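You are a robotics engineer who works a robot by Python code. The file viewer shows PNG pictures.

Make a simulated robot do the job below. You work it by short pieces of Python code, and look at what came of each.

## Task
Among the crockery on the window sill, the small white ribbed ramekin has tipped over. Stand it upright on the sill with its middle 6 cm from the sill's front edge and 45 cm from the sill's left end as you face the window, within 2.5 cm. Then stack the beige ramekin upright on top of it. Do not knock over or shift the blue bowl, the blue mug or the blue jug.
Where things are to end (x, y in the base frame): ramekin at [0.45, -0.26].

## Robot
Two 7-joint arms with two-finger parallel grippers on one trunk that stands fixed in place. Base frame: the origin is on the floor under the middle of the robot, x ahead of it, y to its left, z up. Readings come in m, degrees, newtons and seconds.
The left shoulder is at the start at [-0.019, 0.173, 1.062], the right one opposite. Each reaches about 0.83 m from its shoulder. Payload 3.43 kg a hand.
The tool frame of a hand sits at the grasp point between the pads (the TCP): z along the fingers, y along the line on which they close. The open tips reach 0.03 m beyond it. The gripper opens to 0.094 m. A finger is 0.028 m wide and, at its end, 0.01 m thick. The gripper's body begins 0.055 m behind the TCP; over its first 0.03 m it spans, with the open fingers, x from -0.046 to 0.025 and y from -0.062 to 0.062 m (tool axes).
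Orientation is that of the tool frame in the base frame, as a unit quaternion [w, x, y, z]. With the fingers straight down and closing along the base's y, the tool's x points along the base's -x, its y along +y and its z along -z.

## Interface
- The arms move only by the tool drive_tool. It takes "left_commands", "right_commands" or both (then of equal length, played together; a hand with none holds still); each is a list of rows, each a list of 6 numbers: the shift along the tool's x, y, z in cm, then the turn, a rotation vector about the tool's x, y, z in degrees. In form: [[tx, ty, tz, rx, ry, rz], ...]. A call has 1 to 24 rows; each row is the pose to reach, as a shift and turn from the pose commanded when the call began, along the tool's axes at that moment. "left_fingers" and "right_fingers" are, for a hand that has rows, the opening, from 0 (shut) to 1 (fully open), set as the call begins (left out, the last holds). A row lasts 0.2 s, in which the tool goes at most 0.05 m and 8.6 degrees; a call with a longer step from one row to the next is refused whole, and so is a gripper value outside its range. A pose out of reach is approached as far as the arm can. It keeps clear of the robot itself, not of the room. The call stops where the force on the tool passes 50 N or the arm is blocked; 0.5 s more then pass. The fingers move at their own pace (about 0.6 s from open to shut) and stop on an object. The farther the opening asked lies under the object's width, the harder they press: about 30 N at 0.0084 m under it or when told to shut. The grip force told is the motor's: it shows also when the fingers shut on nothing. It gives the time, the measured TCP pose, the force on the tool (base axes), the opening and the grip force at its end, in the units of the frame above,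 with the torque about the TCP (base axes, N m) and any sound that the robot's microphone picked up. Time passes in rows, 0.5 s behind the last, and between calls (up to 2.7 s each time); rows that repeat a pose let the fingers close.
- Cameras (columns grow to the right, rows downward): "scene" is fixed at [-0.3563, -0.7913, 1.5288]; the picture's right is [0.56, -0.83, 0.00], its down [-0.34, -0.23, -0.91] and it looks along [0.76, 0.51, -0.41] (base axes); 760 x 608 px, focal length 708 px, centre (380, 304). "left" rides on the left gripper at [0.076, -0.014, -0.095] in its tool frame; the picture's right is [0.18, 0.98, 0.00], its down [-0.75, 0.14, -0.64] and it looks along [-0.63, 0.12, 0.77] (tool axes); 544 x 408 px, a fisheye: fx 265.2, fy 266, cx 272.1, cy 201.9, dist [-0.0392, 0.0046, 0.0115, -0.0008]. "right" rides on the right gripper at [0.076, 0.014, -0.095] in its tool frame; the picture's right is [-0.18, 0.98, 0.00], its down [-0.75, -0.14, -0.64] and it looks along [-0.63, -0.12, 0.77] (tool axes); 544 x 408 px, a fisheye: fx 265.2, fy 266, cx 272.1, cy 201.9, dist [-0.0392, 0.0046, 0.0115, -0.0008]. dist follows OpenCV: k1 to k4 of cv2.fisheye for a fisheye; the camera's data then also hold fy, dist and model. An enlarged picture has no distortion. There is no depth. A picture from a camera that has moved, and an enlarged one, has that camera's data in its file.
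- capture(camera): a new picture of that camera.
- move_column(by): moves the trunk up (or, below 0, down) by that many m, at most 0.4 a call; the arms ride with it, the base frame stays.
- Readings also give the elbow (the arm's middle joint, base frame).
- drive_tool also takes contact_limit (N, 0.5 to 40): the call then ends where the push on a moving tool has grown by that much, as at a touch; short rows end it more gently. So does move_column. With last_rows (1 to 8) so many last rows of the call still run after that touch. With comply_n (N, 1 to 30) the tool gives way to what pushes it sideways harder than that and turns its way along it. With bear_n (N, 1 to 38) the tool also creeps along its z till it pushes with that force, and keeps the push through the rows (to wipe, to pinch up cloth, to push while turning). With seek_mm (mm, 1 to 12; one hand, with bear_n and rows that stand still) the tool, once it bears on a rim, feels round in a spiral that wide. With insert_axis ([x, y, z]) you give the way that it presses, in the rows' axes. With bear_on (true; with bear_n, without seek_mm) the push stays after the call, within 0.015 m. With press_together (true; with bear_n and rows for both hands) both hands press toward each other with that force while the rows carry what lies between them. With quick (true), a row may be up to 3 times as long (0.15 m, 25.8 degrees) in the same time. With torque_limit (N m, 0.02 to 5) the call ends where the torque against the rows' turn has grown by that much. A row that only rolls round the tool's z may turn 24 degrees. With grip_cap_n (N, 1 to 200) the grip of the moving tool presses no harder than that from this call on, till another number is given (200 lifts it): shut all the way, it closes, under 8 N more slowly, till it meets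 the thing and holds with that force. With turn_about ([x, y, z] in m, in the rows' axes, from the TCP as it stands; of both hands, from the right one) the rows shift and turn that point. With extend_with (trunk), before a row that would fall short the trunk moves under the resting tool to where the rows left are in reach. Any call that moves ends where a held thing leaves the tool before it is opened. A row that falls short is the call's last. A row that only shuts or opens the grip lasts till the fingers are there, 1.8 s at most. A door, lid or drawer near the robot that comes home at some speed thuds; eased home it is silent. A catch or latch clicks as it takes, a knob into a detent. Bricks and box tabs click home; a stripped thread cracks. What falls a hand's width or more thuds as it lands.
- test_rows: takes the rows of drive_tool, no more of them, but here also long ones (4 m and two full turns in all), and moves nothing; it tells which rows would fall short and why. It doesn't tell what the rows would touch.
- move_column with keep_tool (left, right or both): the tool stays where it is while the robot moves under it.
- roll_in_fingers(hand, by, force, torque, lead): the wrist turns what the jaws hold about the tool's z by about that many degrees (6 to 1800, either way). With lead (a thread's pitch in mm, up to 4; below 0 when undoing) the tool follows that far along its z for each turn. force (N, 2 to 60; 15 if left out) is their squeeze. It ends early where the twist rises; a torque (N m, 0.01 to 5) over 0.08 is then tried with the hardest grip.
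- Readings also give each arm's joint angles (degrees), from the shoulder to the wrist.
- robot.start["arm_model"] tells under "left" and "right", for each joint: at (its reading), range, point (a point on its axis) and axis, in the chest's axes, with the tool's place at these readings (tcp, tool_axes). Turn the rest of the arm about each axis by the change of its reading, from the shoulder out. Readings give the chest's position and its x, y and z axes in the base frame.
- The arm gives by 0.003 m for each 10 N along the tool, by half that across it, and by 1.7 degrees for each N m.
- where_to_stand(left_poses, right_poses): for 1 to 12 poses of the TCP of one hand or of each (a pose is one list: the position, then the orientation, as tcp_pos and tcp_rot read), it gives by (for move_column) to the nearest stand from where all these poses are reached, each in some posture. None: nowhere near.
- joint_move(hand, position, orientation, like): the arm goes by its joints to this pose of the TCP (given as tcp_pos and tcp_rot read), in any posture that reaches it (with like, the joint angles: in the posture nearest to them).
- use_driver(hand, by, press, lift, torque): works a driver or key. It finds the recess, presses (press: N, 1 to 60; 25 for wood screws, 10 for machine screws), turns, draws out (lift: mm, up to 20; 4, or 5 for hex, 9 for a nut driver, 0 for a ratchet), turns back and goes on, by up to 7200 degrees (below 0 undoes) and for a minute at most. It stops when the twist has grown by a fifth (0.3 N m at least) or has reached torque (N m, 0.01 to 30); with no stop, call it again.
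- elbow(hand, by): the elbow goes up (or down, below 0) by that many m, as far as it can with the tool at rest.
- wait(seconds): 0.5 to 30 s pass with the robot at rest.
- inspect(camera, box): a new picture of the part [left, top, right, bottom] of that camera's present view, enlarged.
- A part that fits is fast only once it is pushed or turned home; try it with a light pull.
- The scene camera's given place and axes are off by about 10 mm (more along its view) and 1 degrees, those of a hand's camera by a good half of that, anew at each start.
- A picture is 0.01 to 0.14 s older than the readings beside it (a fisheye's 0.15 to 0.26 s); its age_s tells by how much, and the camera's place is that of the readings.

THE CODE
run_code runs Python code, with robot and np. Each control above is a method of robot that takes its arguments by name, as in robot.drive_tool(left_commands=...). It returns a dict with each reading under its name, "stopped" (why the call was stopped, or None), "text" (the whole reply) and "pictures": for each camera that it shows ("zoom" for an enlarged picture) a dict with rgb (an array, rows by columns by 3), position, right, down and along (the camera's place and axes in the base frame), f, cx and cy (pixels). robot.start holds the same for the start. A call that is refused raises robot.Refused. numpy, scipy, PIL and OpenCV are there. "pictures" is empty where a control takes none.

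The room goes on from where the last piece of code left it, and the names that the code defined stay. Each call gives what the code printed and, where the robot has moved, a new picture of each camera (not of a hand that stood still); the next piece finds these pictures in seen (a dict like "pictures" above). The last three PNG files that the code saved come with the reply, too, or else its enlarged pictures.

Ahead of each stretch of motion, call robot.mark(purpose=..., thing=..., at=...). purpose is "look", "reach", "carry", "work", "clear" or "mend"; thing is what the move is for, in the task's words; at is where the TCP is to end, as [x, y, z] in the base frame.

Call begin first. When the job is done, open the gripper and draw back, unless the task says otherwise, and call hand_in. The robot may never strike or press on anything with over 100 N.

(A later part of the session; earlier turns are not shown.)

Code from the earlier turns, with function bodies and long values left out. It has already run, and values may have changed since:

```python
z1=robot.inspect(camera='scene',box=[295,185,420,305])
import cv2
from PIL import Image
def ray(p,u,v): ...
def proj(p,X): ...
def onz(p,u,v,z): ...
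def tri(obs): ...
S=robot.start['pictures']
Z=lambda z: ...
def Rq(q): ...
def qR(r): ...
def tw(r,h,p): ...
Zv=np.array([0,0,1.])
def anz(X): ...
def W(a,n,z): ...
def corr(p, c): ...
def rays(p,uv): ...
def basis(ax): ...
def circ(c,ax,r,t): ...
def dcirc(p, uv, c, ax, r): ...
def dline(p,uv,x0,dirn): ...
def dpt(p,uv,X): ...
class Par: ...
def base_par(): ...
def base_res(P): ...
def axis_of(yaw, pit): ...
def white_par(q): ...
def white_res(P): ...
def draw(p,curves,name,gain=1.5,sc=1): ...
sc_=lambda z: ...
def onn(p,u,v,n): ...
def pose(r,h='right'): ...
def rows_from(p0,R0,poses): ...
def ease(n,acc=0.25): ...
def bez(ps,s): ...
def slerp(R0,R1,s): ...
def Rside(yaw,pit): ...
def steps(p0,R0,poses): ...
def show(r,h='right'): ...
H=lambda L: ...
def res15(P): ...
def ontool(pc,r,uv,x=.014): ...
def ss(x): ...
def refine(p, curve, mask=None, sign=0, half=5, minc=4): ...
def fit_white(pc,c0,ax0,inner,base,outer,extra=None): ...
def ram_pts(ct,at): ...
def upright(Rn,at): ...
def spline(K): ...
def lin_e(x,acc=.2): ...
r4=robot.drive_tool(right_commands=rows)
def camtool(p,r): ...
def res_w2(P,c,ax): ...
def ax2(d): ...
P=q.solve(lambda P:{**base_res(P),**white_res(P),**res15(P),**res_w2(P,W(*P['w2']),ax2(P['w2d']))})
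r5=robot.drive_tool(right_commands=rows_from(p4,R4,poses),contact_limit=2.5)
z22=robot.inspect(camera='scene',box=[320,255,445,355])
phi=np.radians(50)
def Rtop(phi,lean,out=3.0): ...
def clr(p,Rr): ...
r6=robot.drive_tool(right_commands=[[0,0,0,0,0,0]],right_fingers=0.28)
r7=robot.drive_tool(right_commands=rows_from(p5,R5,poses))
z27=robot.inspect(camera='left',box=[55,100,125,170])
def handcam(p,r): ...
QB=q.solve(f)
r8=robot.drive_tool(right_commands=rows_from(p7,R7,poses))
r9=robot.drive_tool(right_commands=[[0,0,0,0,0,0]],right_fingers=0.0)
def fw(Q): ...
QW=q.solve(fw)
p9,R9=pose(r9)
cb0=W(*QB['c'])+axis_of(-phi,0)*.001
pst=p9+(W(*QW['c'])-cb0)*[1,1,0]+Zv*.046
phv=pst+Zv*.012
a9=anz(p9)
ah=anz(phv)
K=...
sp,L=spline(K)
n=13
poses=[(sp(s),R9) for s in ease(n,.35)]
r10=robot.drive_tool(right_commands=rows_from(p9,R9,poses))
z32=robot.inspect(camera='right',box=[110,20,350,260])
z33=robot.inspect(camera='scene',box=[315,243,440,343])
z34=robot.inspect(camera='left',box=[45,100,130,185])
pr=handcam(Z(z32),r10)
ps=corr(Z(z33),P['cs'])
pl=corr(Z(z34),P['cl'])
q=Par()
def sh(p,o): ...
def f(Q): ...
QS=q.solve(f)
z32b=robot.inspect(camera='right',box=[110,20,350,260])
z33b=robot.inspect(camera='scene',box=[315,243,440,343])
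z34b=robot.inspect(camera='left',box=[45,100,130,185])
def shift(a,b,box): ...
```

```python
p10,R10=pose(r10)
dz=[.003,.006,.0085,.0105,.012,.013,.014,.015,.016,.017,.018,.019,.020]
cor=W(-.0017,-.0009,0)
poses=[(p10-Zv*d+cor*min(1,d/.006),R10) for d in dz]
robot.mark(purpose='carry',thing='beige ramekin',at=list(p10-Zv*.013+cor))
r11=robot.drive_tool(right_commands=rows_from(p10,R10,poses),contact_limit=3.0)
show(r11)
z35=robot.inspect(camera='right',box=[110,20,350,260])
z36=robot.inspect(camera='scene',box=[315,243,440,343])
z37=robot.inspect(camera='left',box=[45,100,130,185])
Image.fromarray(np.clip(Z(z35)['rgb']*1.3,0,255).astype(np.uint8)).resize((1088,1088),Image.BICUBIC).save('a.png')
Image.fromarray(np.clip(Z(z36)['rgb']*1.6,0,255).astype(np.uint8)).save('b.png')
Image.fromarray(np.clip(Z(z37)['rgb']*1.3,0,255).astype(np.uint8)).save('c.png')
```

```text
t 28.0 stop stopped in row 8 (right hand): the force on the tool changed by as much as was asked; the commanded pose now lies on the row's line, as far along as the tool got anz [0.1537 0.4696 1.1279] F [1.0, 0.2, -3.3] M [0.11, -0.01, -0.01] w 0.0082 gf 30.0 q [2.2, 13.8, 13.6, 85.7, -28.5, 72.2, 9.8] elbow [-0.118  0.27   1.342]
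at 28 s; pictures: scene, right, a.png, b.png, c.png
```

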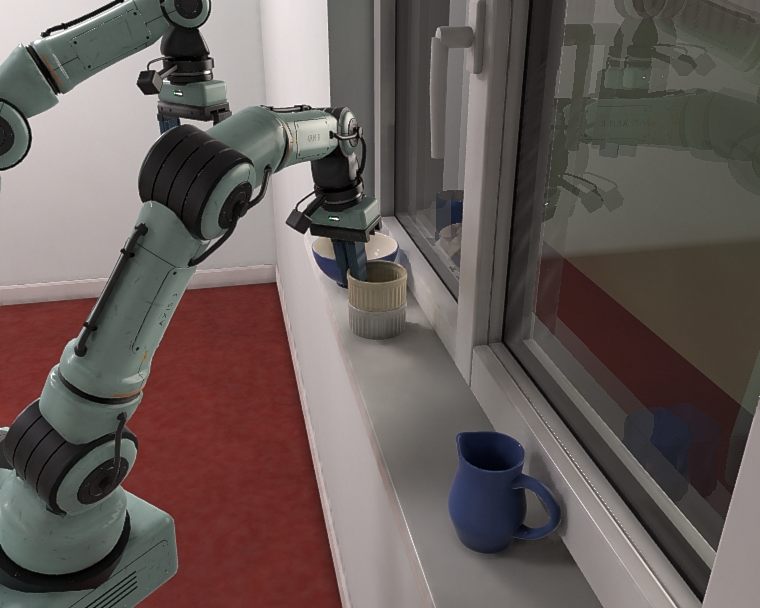

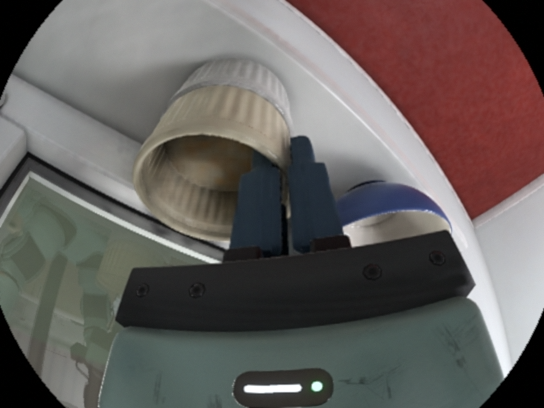

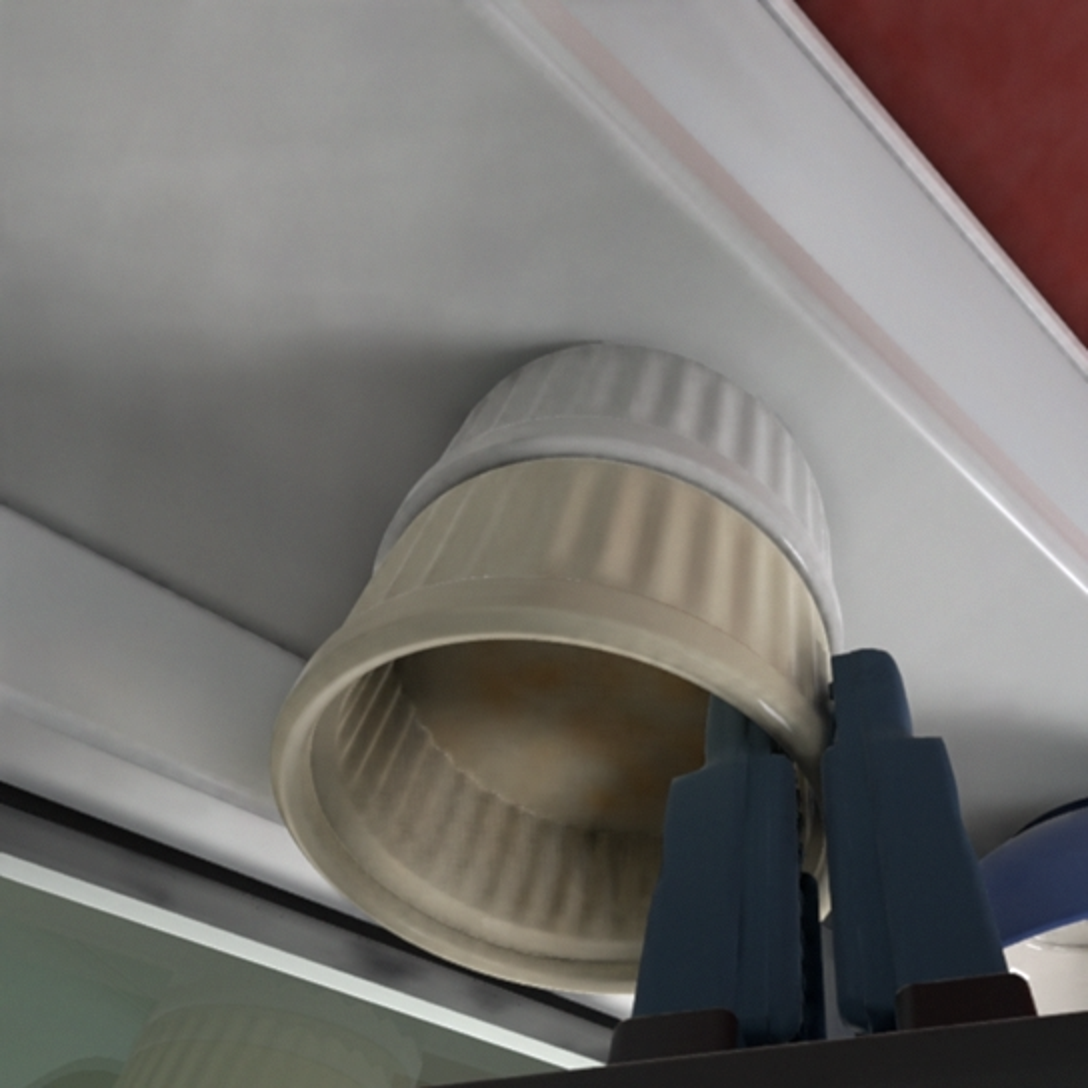

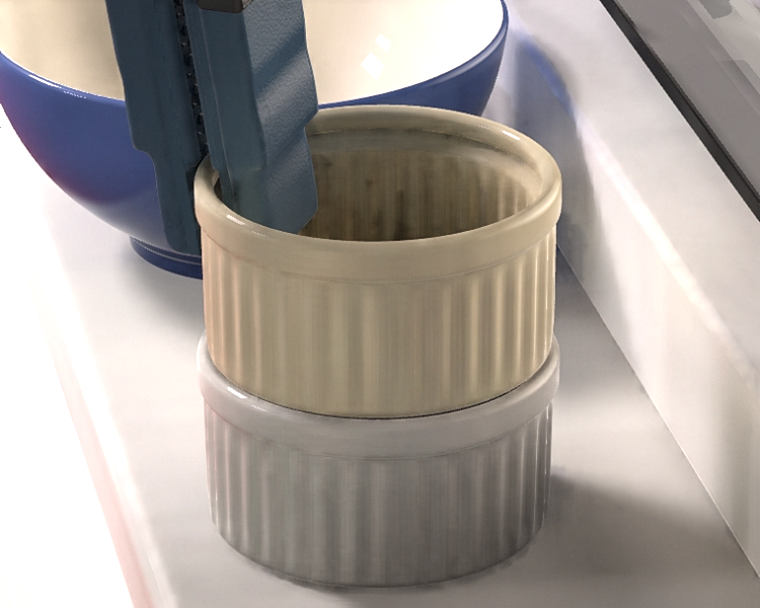

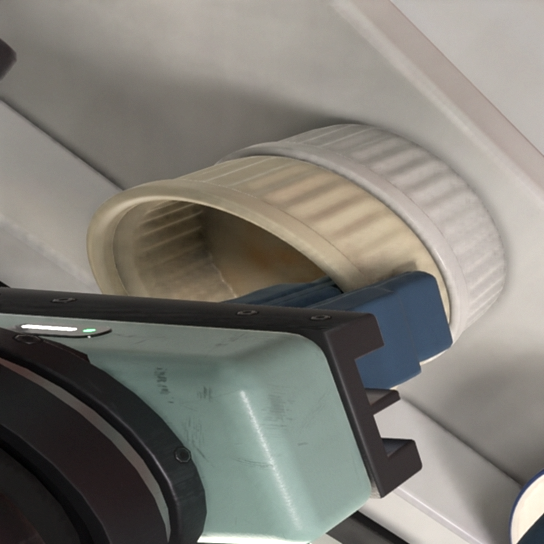

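```python
p11,R11=pose(r11)
pend=W(.10,.405,1.23)
robot.mark(purpose='clear',thing='beige ramekin',at=list(pend))
r12=robot.drive_tool(right_commands=[[0,0,0,0,0,0]],right_fingers=0.28);show(r12)
assert r12['right_grip_width']>0.022
K=np.array([p11,p11-R11.apply([0,0,.02]),p11-R11.apply([0,0,.042]),W(.131,.442,1.205),pend])
sp,L=spline(K)
poses=[(sp(s),R11) for s in ease(9,.4)]
r13=robot.drive_tool(right_commands=rows_from(p11,R11,poses));show(r13)
print([l for r_ in (r4,r5,r6,r7,r8,r9,r10,r11,r12,r13) for l in r_['text'].splitlines() if 'sound' in l.lower() or 'heard' in l.lower()])
z38=robot.inspect(camera='scene',box=[315,243,440,343])
z39=robot.inspect(camera='right',box=[150,60,390,300])
z40=robot.inspect(camera='scene',box=[295,185,420,305])
Image.fromarray(np.clip(Z(z38)['rgb']*1.5,0,255).astype(np.uint8)).save('a.png')
Image.fromarray(Z(z39)['rgb']).save('b.png')
Image.fromarray(Z(z40)['rgb']).save('c.png')
```

```text
t 28.5 stop None anz [0.1537 0.4695 1.1282] F [0.8, 0.4, -0.2] M [0.01, 0.01, -0.02] w 0.0259 gf 0.0 q [2.2, 13.8, 13.6, 85.6, -28.5, 72.2, 9.7] elbow [-0.118  0.27   1.342]
t 30.8 stop None anz [0.1006 0.4054 1.2278] F [0.0, 0.7, -0.7] M [0.01, -0.01, -0.03] w 0.0259 gf 0.0 q [-1.8, 0.2, 16.1, 85.9, -25.1, 86.6, 9.9] elbow [-0.167  0.218  1.364]
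[]
at 31 s; pictures: scene, right, a.png, b.png, c.png
```

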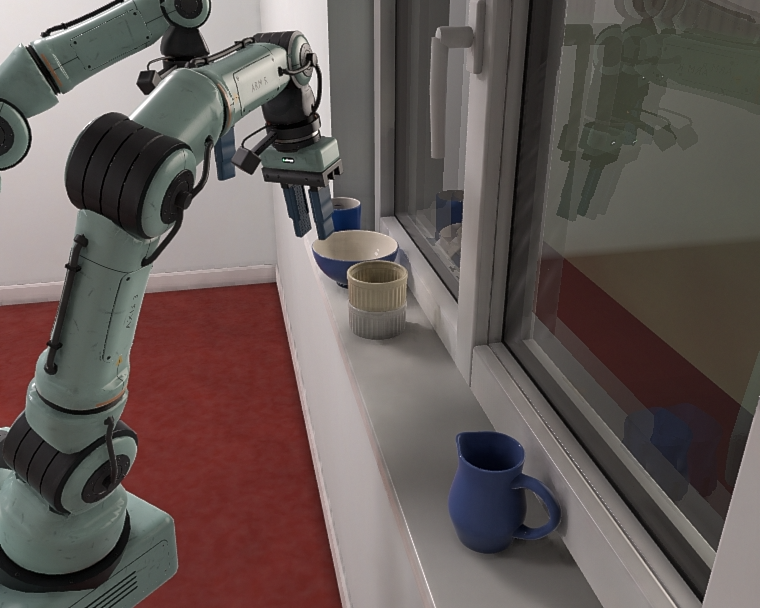

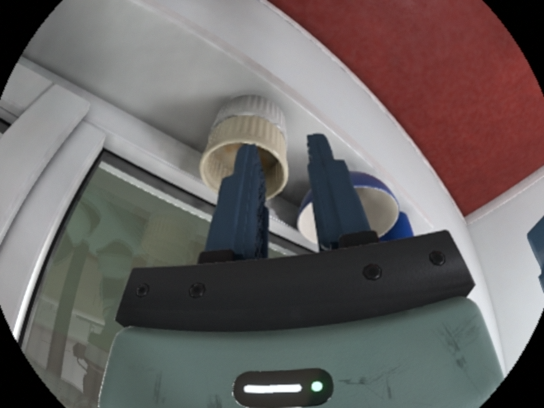

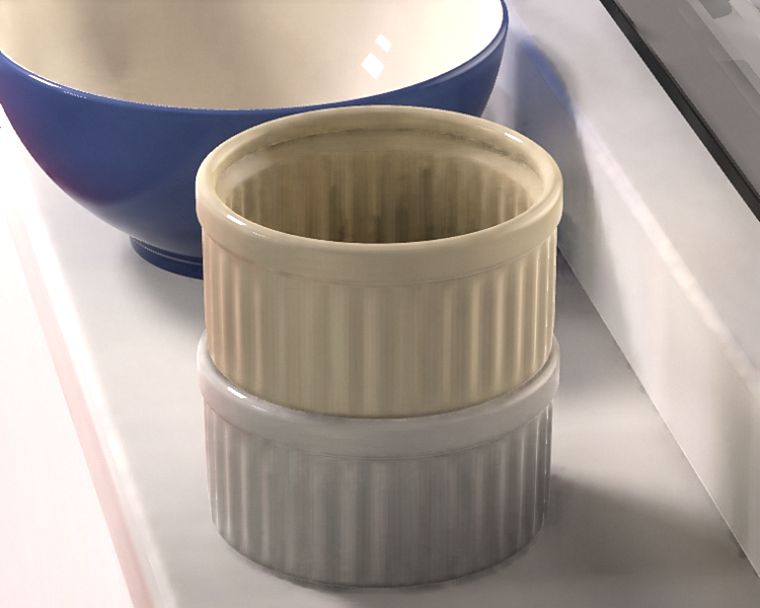

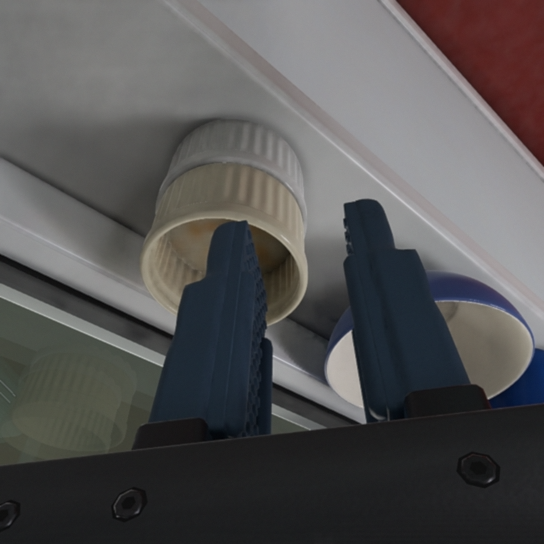

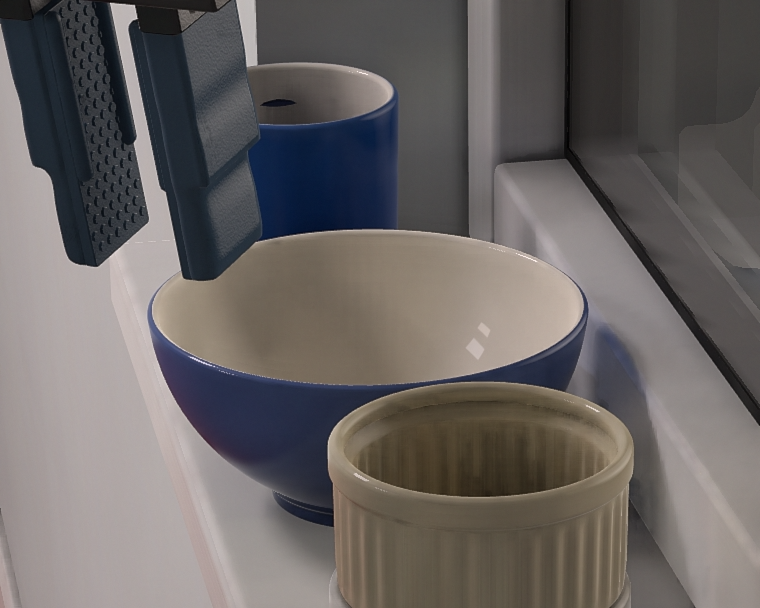

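```python
print('white xy',W(*QS['w']).round(3),'from front',round(QS['w'][1]-P['nf'],3),'from left',round(P['aend']-QS['w'][0],3))
print('white since hover',shift(z33,z38,(200,470,560,595)))
print('bowl px',shift(z1,z40,(530,250,610,370)),'mug px',shift(z1,z40,(270,50,410,200)))
cap=robot.capture(camera='scene')
print('jug px',shift({'pictures':{'zoom':S['scene']}},{'pictures':{'zoom':cap['pictures']['scene']}},(445,445,565,560)))
z41=robot.inspect(camera='scene',box=[315,243,440,343]);print('stack px',shift(z38,z41,(200,110,560,420)))
```

```text
white xy [ 0.449 -0.262  1.073] from front 0.059 from left 0.444
white since hover (0.998, array([0.01, 0.04]))
bowl px (0.912, array([-0.22,  0.42])) mug px (0.999, array([-0.02, -0.  ]))
jug px (0.991, array([-0.01,  0.02]))
stack px (0.999, array([0.  , 0.03]))
at 31 s; pictures: 076_zoom.png
```

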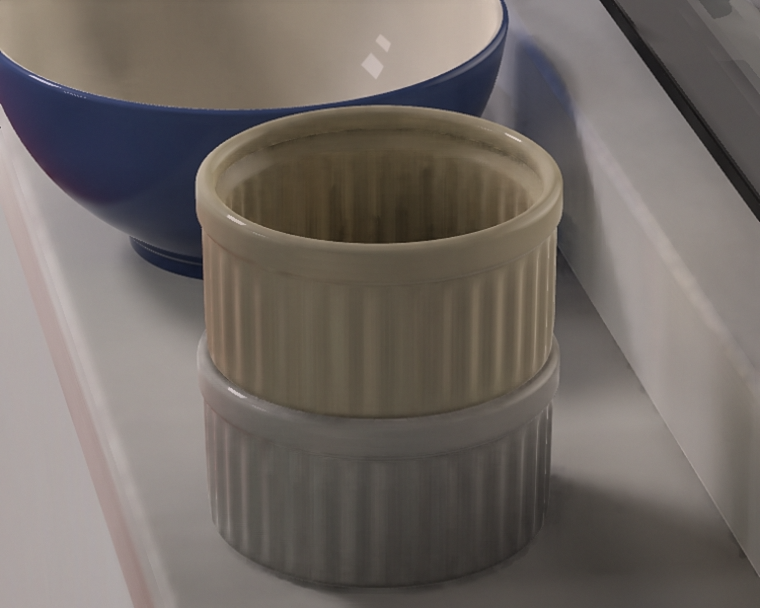

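Request:
hand_in()

```text
Handed in.
```

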